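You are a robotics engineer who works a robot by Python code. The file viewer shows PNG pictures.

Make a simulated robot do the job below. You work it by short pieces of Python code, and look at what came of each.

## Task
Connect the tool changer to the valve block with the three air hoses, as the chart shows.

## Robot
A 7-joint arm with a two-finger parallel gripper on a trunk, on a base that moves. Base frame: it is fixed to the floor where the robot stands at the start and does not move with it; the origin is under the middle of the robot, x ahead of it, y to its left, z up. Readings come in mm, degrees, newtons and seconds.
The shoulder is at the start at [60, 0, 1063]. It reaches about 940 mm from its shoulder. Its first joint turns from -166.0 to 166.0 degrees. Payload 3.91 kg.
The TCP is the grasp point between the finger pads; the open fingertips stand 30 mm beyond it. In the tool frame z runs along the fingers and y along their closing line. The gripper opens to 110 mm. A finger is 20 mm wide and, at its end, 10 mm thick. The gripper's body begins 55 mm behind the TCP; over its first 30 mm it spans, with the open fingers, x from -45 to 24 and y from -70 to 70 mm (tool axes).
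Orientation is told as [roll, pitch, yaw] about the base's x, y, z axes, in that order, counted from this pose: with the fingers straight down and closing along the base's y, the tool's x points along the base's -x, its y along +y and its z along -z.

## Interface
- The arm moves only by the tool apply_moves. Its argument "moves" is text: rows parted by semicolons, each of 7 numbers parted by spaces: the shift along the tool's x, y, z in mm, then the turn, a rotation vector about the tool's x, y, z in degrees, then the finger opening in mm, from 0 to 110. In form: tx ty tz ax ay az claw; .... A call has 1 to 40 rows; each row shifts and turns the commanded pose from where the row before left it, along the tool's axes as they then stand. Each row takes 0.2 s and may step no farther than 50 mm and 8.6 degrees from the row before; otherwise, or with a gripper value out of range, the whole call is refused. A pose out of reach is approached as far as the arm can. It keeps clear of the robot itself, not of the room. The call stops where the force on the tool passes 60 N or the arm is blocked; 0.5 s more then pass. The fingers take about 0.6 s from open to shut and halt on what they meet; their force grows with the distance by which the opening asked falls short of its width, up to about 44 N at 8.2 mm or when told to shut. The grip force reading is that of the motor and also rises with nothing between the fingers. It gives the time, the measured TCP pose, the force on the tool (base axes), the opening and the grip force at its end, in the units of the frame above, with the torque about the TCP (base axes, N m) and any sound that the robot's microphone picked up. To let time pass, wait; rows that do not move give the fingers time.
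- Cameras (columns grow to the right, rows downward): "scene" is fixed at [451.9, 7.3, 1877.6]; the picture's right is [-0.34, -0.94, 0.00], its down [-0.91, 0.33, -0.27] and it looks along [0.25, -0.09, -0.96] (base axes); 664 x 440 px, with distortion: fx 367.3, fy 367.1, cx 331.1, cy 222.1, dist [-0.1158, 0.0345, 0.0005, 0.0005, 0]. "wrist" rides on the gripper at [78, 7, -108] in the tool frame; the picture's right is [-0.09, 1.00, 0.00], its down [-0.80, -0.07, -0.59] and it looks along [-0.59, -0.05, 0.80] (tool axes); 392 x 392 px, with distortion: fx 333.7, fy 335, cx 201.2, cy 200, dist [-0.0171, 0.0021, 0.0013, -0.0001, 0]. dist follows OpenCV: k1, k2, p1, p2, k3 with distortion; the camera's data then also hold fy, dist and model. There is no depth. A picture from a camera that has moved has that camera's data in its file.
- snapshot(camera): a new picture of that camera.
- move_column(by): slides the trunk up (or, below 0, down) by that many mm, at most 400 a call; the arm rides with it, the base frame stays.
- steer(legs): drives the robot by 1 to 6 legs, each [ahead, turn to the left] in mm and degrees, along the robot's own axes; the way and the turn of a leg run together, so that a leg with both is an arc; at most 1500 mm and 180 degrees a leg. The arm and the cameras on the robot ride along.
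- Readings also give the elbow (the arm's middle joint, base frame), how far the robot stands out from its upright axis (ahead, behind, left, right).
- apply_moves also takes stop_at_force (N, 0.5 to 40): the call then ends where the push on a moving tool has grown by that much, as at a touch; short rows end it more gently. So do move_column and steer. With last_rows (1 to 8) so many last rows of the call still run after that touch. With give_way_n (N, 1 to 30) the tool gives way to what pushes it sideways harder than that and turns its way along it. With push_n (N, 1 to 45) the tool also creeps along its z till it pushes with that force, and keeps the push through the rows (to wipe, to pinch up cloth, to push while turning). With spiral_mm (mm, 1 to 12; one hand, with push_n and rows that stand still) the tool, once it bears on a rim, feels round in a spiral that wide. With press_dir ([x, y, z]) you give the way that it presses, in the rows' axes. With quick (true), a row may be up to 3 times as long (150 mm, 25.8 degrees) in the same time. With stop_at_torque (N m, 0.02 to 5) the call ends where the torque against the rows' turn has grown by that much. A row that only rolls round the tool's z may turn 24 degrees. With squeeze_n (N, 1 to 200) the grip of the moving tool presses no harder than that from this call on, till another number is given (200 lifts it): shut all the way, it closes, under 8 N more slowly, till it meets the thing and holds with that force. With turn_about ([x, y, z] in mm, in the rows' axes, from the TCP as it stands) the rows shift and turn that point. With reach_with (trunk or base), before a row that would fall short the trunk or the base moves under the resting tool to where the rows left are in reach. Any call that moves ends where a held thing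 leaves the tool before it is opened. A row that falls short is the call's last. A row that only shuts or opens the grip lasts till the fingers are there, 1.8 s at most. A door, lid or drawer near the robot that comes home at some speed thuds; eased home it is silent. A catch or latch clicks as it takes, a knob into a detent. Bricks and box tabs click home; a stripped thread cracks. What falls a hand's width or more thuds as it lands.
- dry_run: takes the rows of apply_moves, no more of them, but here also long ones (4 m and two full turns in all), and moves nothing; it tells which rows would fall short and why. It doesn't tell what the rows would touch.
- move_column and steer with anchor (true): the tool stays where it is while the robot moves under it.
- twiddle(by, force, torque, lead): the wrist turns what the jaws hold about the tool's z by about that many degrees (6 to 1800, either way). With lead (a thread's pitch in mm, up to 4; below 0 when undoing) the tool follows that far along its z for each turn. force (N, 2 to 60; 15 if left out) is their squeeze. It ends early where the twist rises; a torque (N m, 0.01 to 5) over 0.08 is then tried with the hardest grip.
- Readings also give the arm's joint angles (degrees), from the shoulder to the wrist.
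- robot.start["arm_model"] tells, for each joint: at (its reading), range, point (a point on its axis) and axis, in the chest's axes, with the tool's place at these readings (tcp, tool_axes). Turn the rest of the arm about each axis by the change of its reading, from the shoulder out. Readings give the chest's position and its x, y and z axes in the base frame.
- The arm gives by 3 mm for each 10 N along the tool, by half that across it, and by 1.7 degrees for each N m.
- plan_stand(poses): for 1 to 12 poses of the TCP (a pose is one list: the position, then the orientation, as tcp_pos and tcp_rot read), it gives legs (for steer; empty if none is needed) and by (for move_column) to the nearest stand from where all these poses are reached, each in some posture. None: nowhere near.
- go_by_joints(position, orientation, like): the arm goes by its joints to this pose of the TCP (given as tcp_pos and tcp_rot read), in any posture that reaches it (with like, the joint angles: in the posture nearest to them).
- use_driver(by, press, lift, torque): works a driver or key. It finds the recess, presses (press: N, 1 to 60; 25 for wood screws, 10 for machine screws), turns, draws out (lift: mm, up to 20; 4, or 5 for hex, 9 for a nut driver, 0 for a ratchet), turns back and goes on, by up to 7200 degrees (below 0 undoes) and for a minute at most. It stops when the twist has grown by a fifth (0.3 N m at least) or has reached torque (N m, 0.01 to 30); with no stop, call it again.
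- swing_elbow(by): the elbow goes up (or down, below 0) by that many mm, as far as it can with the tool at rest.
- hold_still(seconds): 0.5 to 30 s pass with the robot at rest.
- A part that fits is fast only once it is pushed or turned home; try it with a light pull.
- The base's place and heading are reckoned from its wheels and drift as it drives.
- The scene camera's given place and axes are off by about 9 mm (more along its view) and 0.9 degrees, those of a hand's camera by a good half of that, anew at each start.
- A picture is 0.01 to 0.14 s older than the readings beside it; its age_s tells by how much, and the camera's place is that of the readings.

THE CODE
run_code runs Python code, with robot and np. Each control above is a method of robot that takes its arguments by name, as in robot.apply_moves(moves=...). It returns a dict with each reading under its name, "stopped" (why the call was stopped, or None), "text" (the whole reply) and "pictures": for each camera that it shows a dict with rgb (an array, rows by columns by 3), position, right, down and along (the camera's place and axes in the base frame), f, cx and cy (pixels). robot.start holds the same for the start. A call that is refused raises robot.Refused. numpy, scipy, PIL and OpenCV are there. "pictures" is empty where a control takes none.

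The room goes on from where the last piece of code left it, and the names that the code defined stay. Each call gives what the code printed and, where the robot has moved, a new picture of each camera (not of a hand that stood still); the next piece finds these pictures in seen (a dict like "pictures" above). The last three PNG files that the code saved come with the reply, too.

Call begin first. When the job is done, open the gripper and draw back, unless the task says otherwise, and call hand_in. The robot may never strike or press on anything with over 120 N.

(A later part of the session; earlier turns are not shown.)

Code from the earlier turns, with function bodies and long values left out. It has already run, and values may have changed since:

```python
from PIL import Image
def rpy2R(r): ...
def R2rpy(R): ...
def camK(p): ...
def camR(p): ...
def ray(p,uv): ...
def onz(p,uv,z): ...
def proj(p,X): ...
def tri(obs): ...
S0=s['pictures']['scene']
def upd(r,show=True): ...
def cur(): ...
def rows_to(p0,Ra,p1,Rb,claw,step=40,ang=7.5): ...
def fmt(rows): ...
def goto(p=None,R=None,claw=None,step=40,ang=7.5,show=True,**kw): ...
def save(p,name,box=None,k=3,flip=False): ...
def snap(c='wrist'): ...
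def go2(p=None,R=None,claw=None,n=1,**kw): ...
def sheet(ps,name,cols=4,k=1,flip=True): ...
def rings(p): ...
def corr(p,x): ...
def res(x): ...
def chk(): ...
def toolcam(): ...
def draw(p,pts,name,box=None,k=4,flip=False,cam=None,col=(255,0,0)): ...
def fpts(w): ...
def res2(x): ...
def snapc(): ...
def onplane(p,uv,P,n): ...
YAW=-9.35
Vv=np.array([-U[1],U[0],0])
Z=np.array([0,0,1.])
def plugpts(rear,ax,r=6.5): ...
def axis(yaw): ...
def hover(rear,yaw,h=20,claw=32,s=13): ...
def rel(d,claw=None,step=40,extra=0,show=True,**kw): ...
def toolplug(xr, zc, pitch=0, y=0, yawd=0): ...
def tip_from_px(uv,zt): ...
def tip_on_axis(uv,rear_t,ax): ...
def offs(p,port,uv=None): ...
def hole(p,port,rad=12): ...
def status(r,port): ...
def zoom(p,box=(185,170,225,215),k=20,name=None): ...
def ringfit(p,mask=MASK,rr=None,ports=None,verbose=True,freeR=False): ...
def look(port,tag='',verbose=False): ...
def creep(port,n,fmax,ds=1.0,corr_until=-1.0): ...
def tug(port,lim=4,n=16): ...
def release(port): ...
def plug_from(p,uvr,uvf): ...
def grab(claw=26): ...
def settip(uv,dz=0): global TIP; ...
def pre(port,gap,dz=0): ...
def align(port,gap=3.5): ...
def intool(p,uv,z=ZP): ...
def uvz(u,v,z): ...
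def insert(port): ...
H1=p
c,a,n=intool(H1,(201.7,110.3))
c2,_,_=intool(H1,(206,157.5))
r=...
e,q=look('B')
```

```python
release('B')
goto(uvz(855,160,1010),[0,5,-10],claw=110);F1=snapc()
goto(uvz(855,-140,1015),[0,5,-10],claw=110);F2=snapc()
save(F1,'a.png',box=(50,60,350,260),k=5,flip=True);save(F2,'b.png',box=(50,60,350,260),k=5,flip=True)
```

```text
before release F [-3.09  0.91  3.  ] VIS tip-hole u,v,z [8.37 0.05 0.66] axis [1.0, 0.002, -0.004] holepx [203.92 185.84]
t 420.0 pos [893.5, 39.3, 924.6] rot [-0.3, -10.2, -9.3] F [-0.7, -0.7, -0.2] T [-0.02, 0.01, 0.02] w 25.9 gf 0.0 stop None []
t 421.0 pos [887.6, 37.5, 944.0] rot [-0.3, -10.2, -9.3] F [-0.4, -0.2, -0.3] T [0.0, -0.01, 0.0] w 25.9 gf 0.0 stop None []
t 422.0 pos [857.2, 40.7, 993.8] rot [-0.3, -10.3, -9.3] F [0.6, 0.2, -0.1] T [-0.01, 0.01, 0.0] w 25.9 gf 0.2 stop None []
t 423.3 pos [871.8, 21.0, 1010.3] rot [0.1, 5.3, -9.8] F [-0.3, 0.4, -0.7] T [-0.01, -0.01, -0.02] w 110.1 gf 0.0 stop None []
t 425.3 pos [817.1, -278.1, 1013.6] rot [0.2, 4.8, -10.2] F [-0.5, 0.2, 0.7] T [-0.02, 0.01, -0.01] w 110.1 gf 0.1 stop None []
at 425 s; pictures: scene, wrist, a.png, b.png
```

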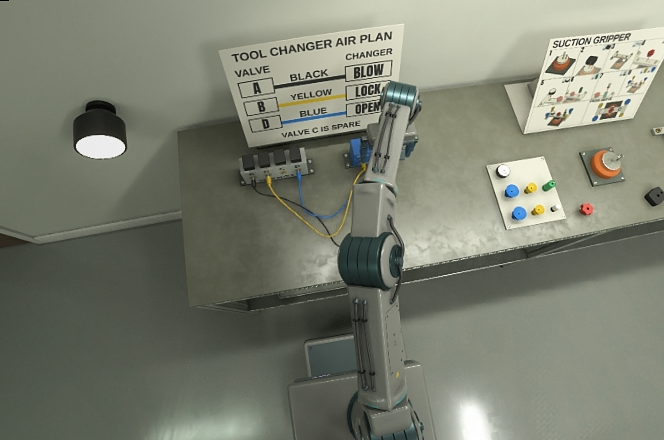

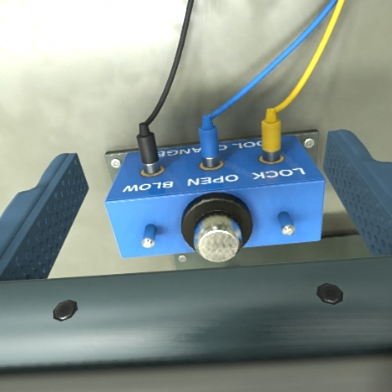

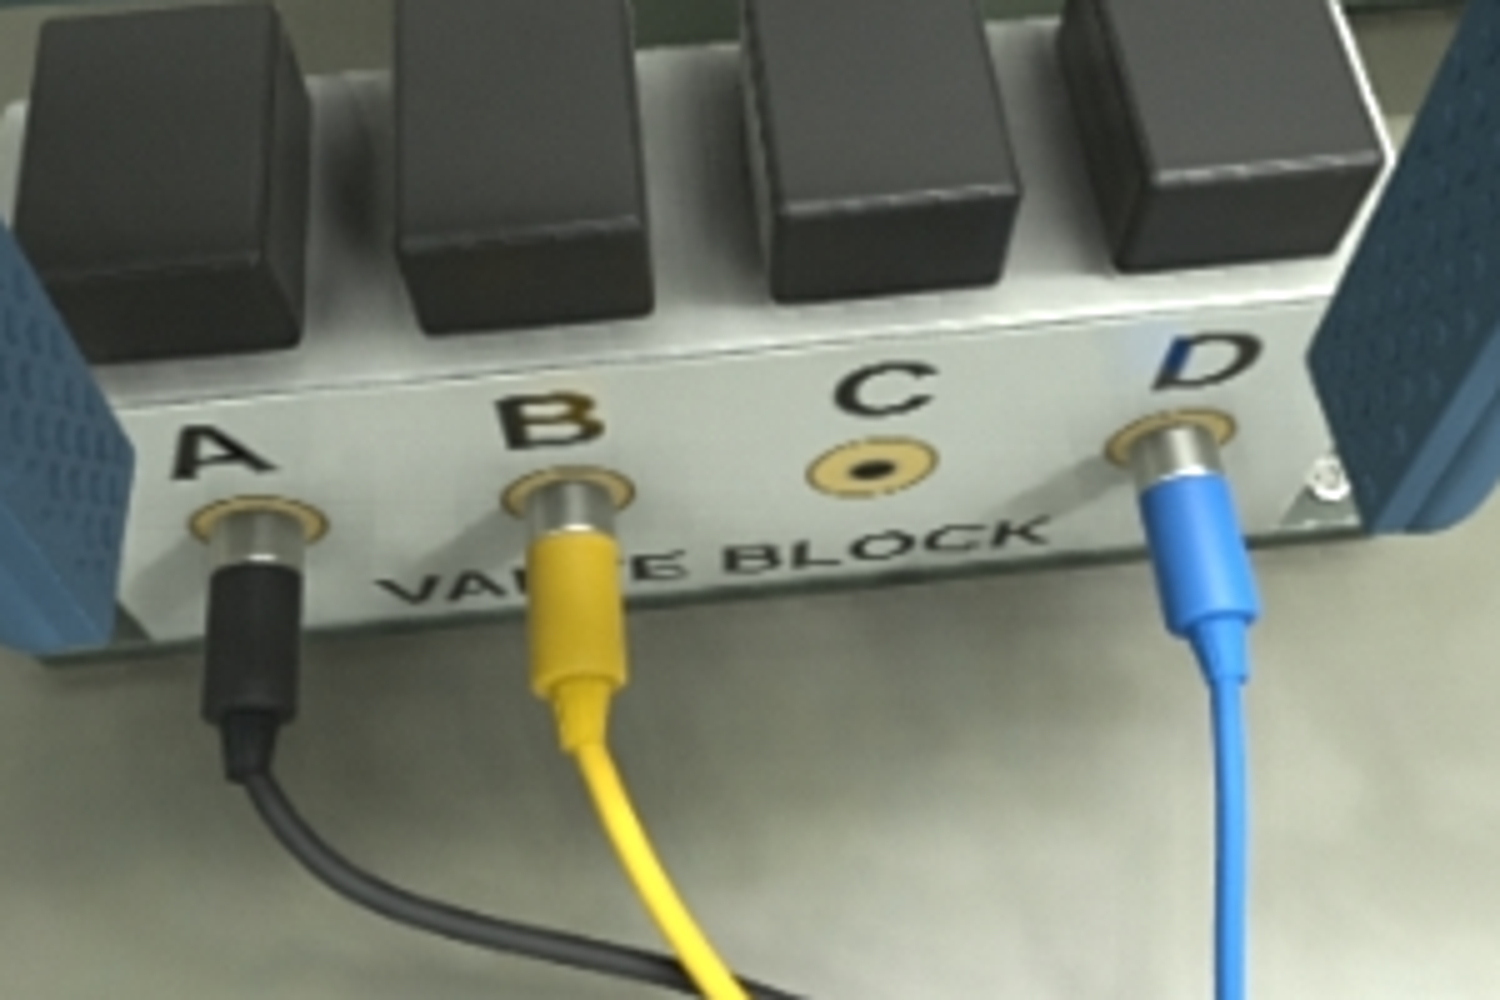

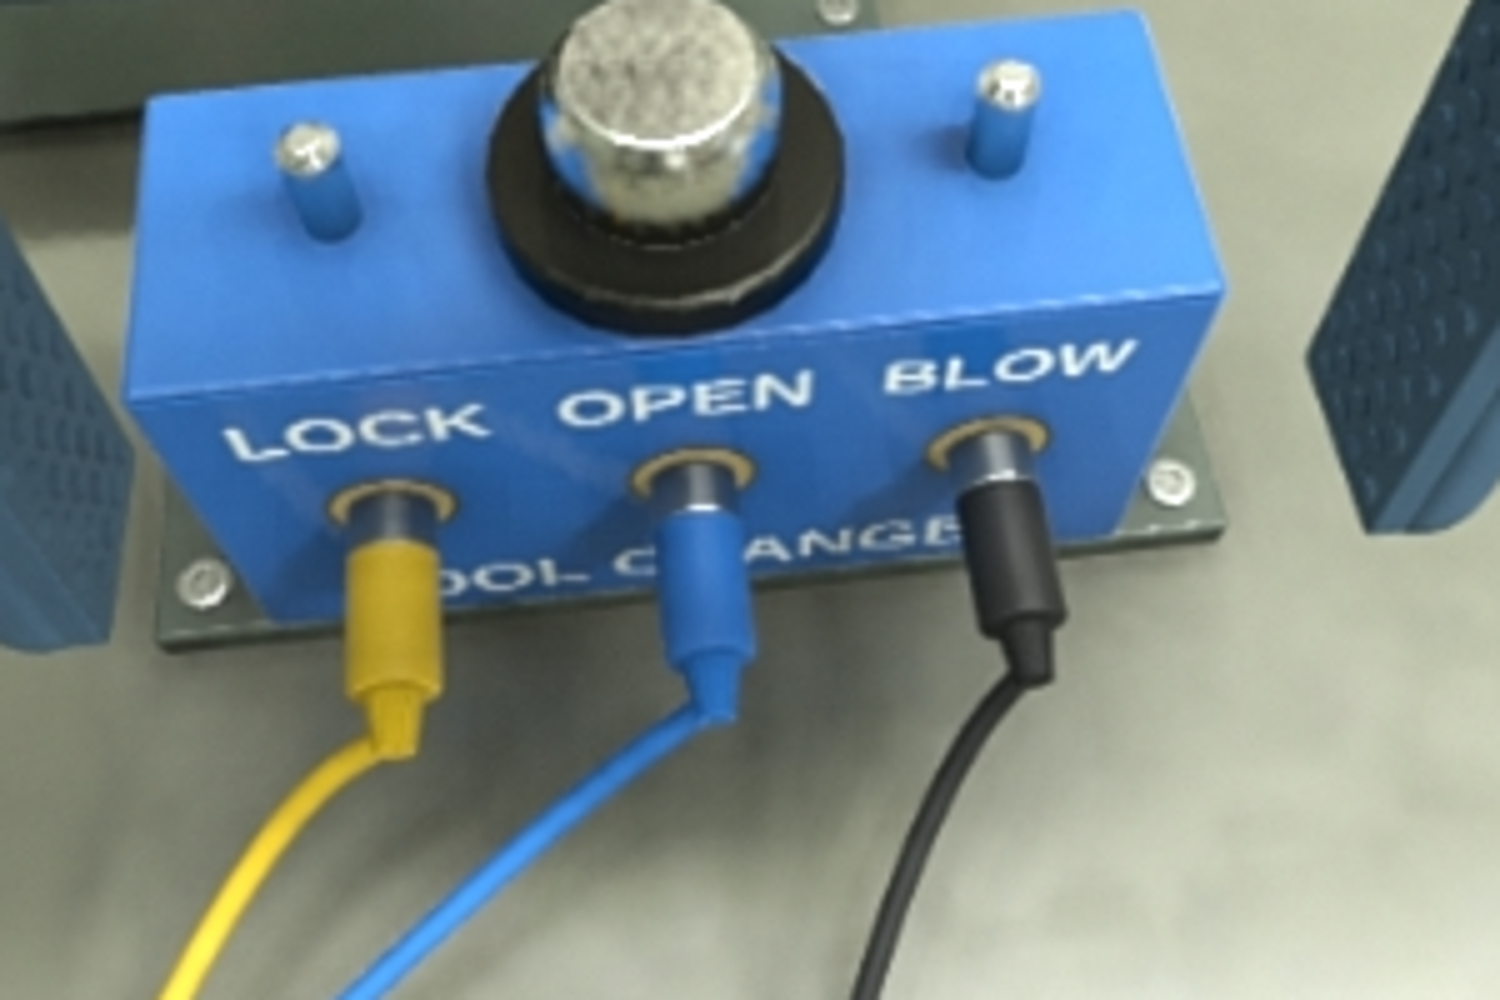

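```python
goto(uvz(760,-100,1070),[0,-10,-10],claw=110)
goto(uvz(660,70,1130),[0,-55,-10]);F3=snapc();save(F3,'a.png',box=(0,0,392,280),k=3,flip=True)
goto(uvz(600,-100,1150),[0,-10,-10]);goto(uvz(470,-250,1150),[0,0,-10])
upd(robot.hold_still(seconds=3));S=snap('scene')
Image.fromarray(np.hstack([draw(x,[],None,box=(210,15,420,305),k=3) for x in (S0,S)])).save('b.png')
```

```text
t 426.4 pos [734.2, -219.4, 1071.8] rot [-0.3, -9.8, -9.7] F [-1.2, 0.0, 0.5] T [0.03, -0.03, -0.01] w 110.1 gf 0.1 stop None []
t 428.9 pos [665.4, -37.4, 1129.5] rot [0.2, -55.3, -10.2] F [0.7, 0.1, 0.0] T [0.0, 0.0, 0.0] w 110.1 gf 0.0 stop None []
t 430.8 pos [573.2, -195.1, 1148.9] rot [0.1, -10.0, -10.0] F [-0.1, 0.4, 0.3] T [-0.04, -0.05, 0.01] w 110.1 gf 0.0 stop None []
t 432.2 pos [423.0, -324.7, 1151.2] rot [-0.2, -0.1, -10.3] F [-0.6, -0.1, 0.0] T [0.01, 0.0, -0.04] w 110.1 gf 0.0 stop None []
t 435.2 pos [424.1, -323.6, 1151.7] rot [-0.4, 0.0, -10.2] F [-0.1, 0.1, -0.1] T [-0.02, 0.01, -0.02] w 110.1 gf 0.2 stop None []
at 435 s; pictures: scene, wrist, a.png, b.png
```

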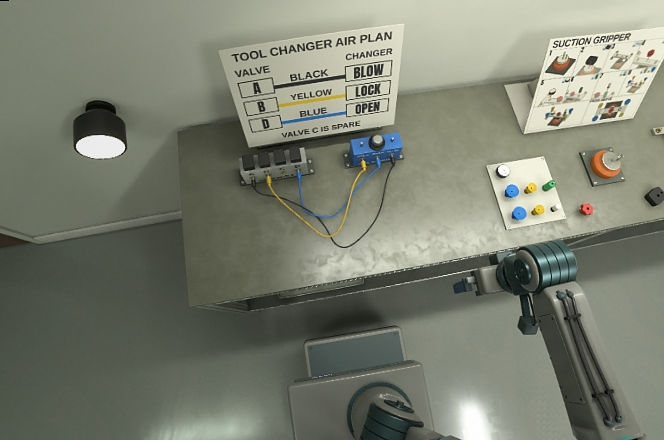

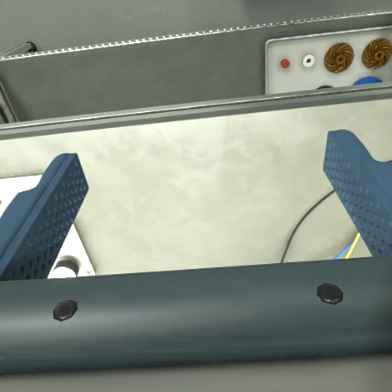

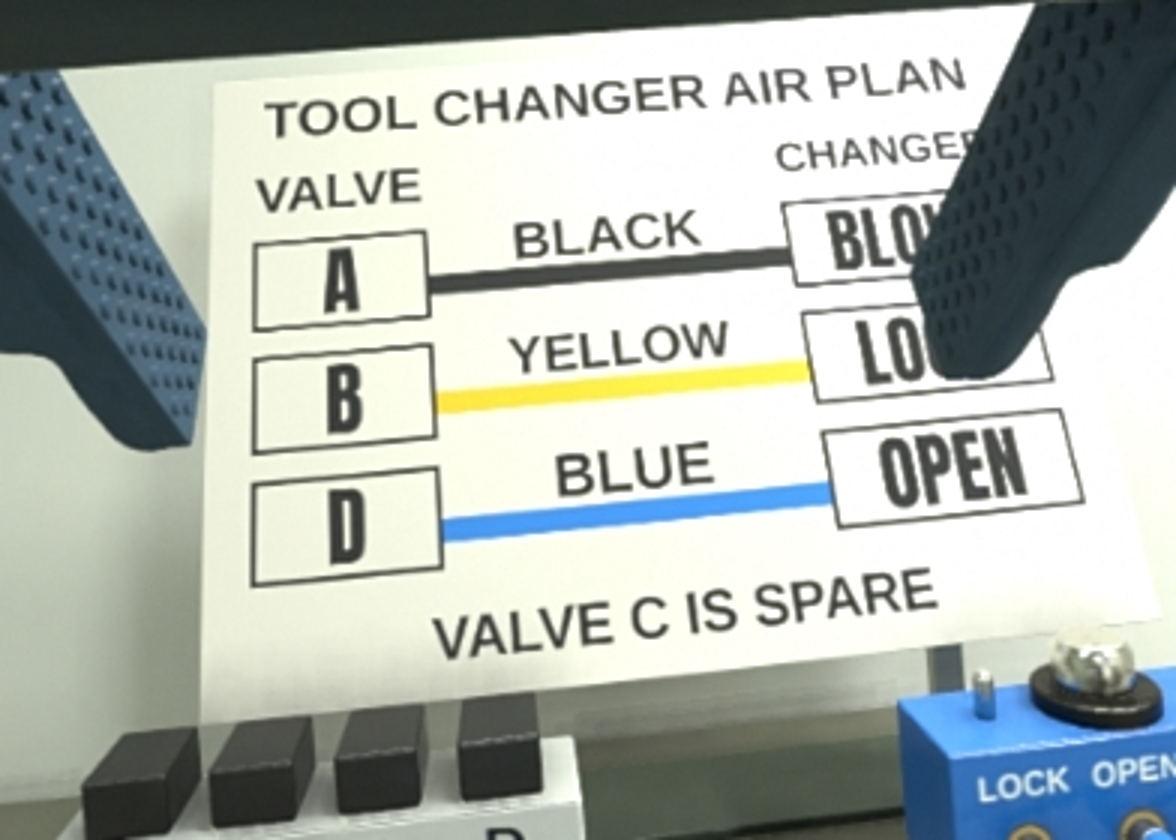

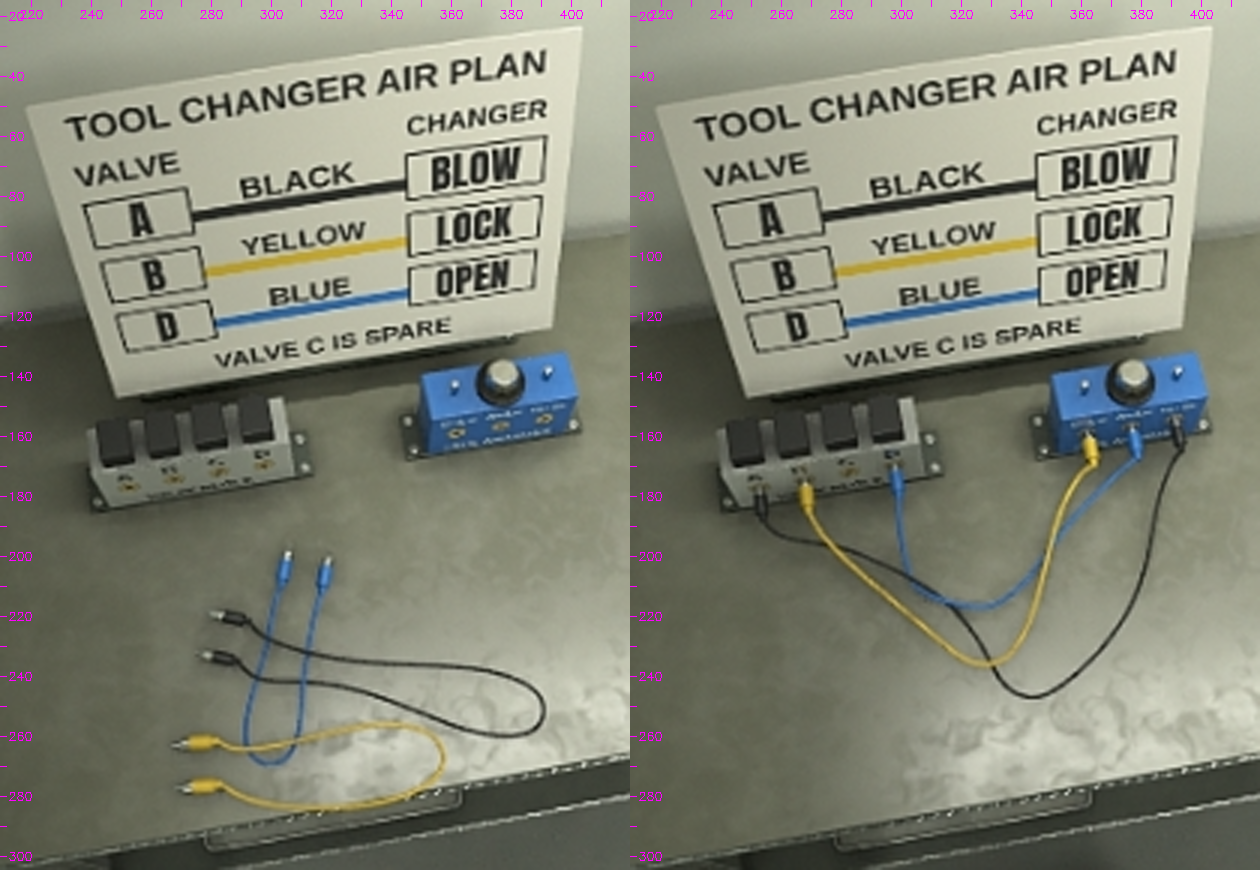

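Request:
hand_in()

```text
Handed in.
```

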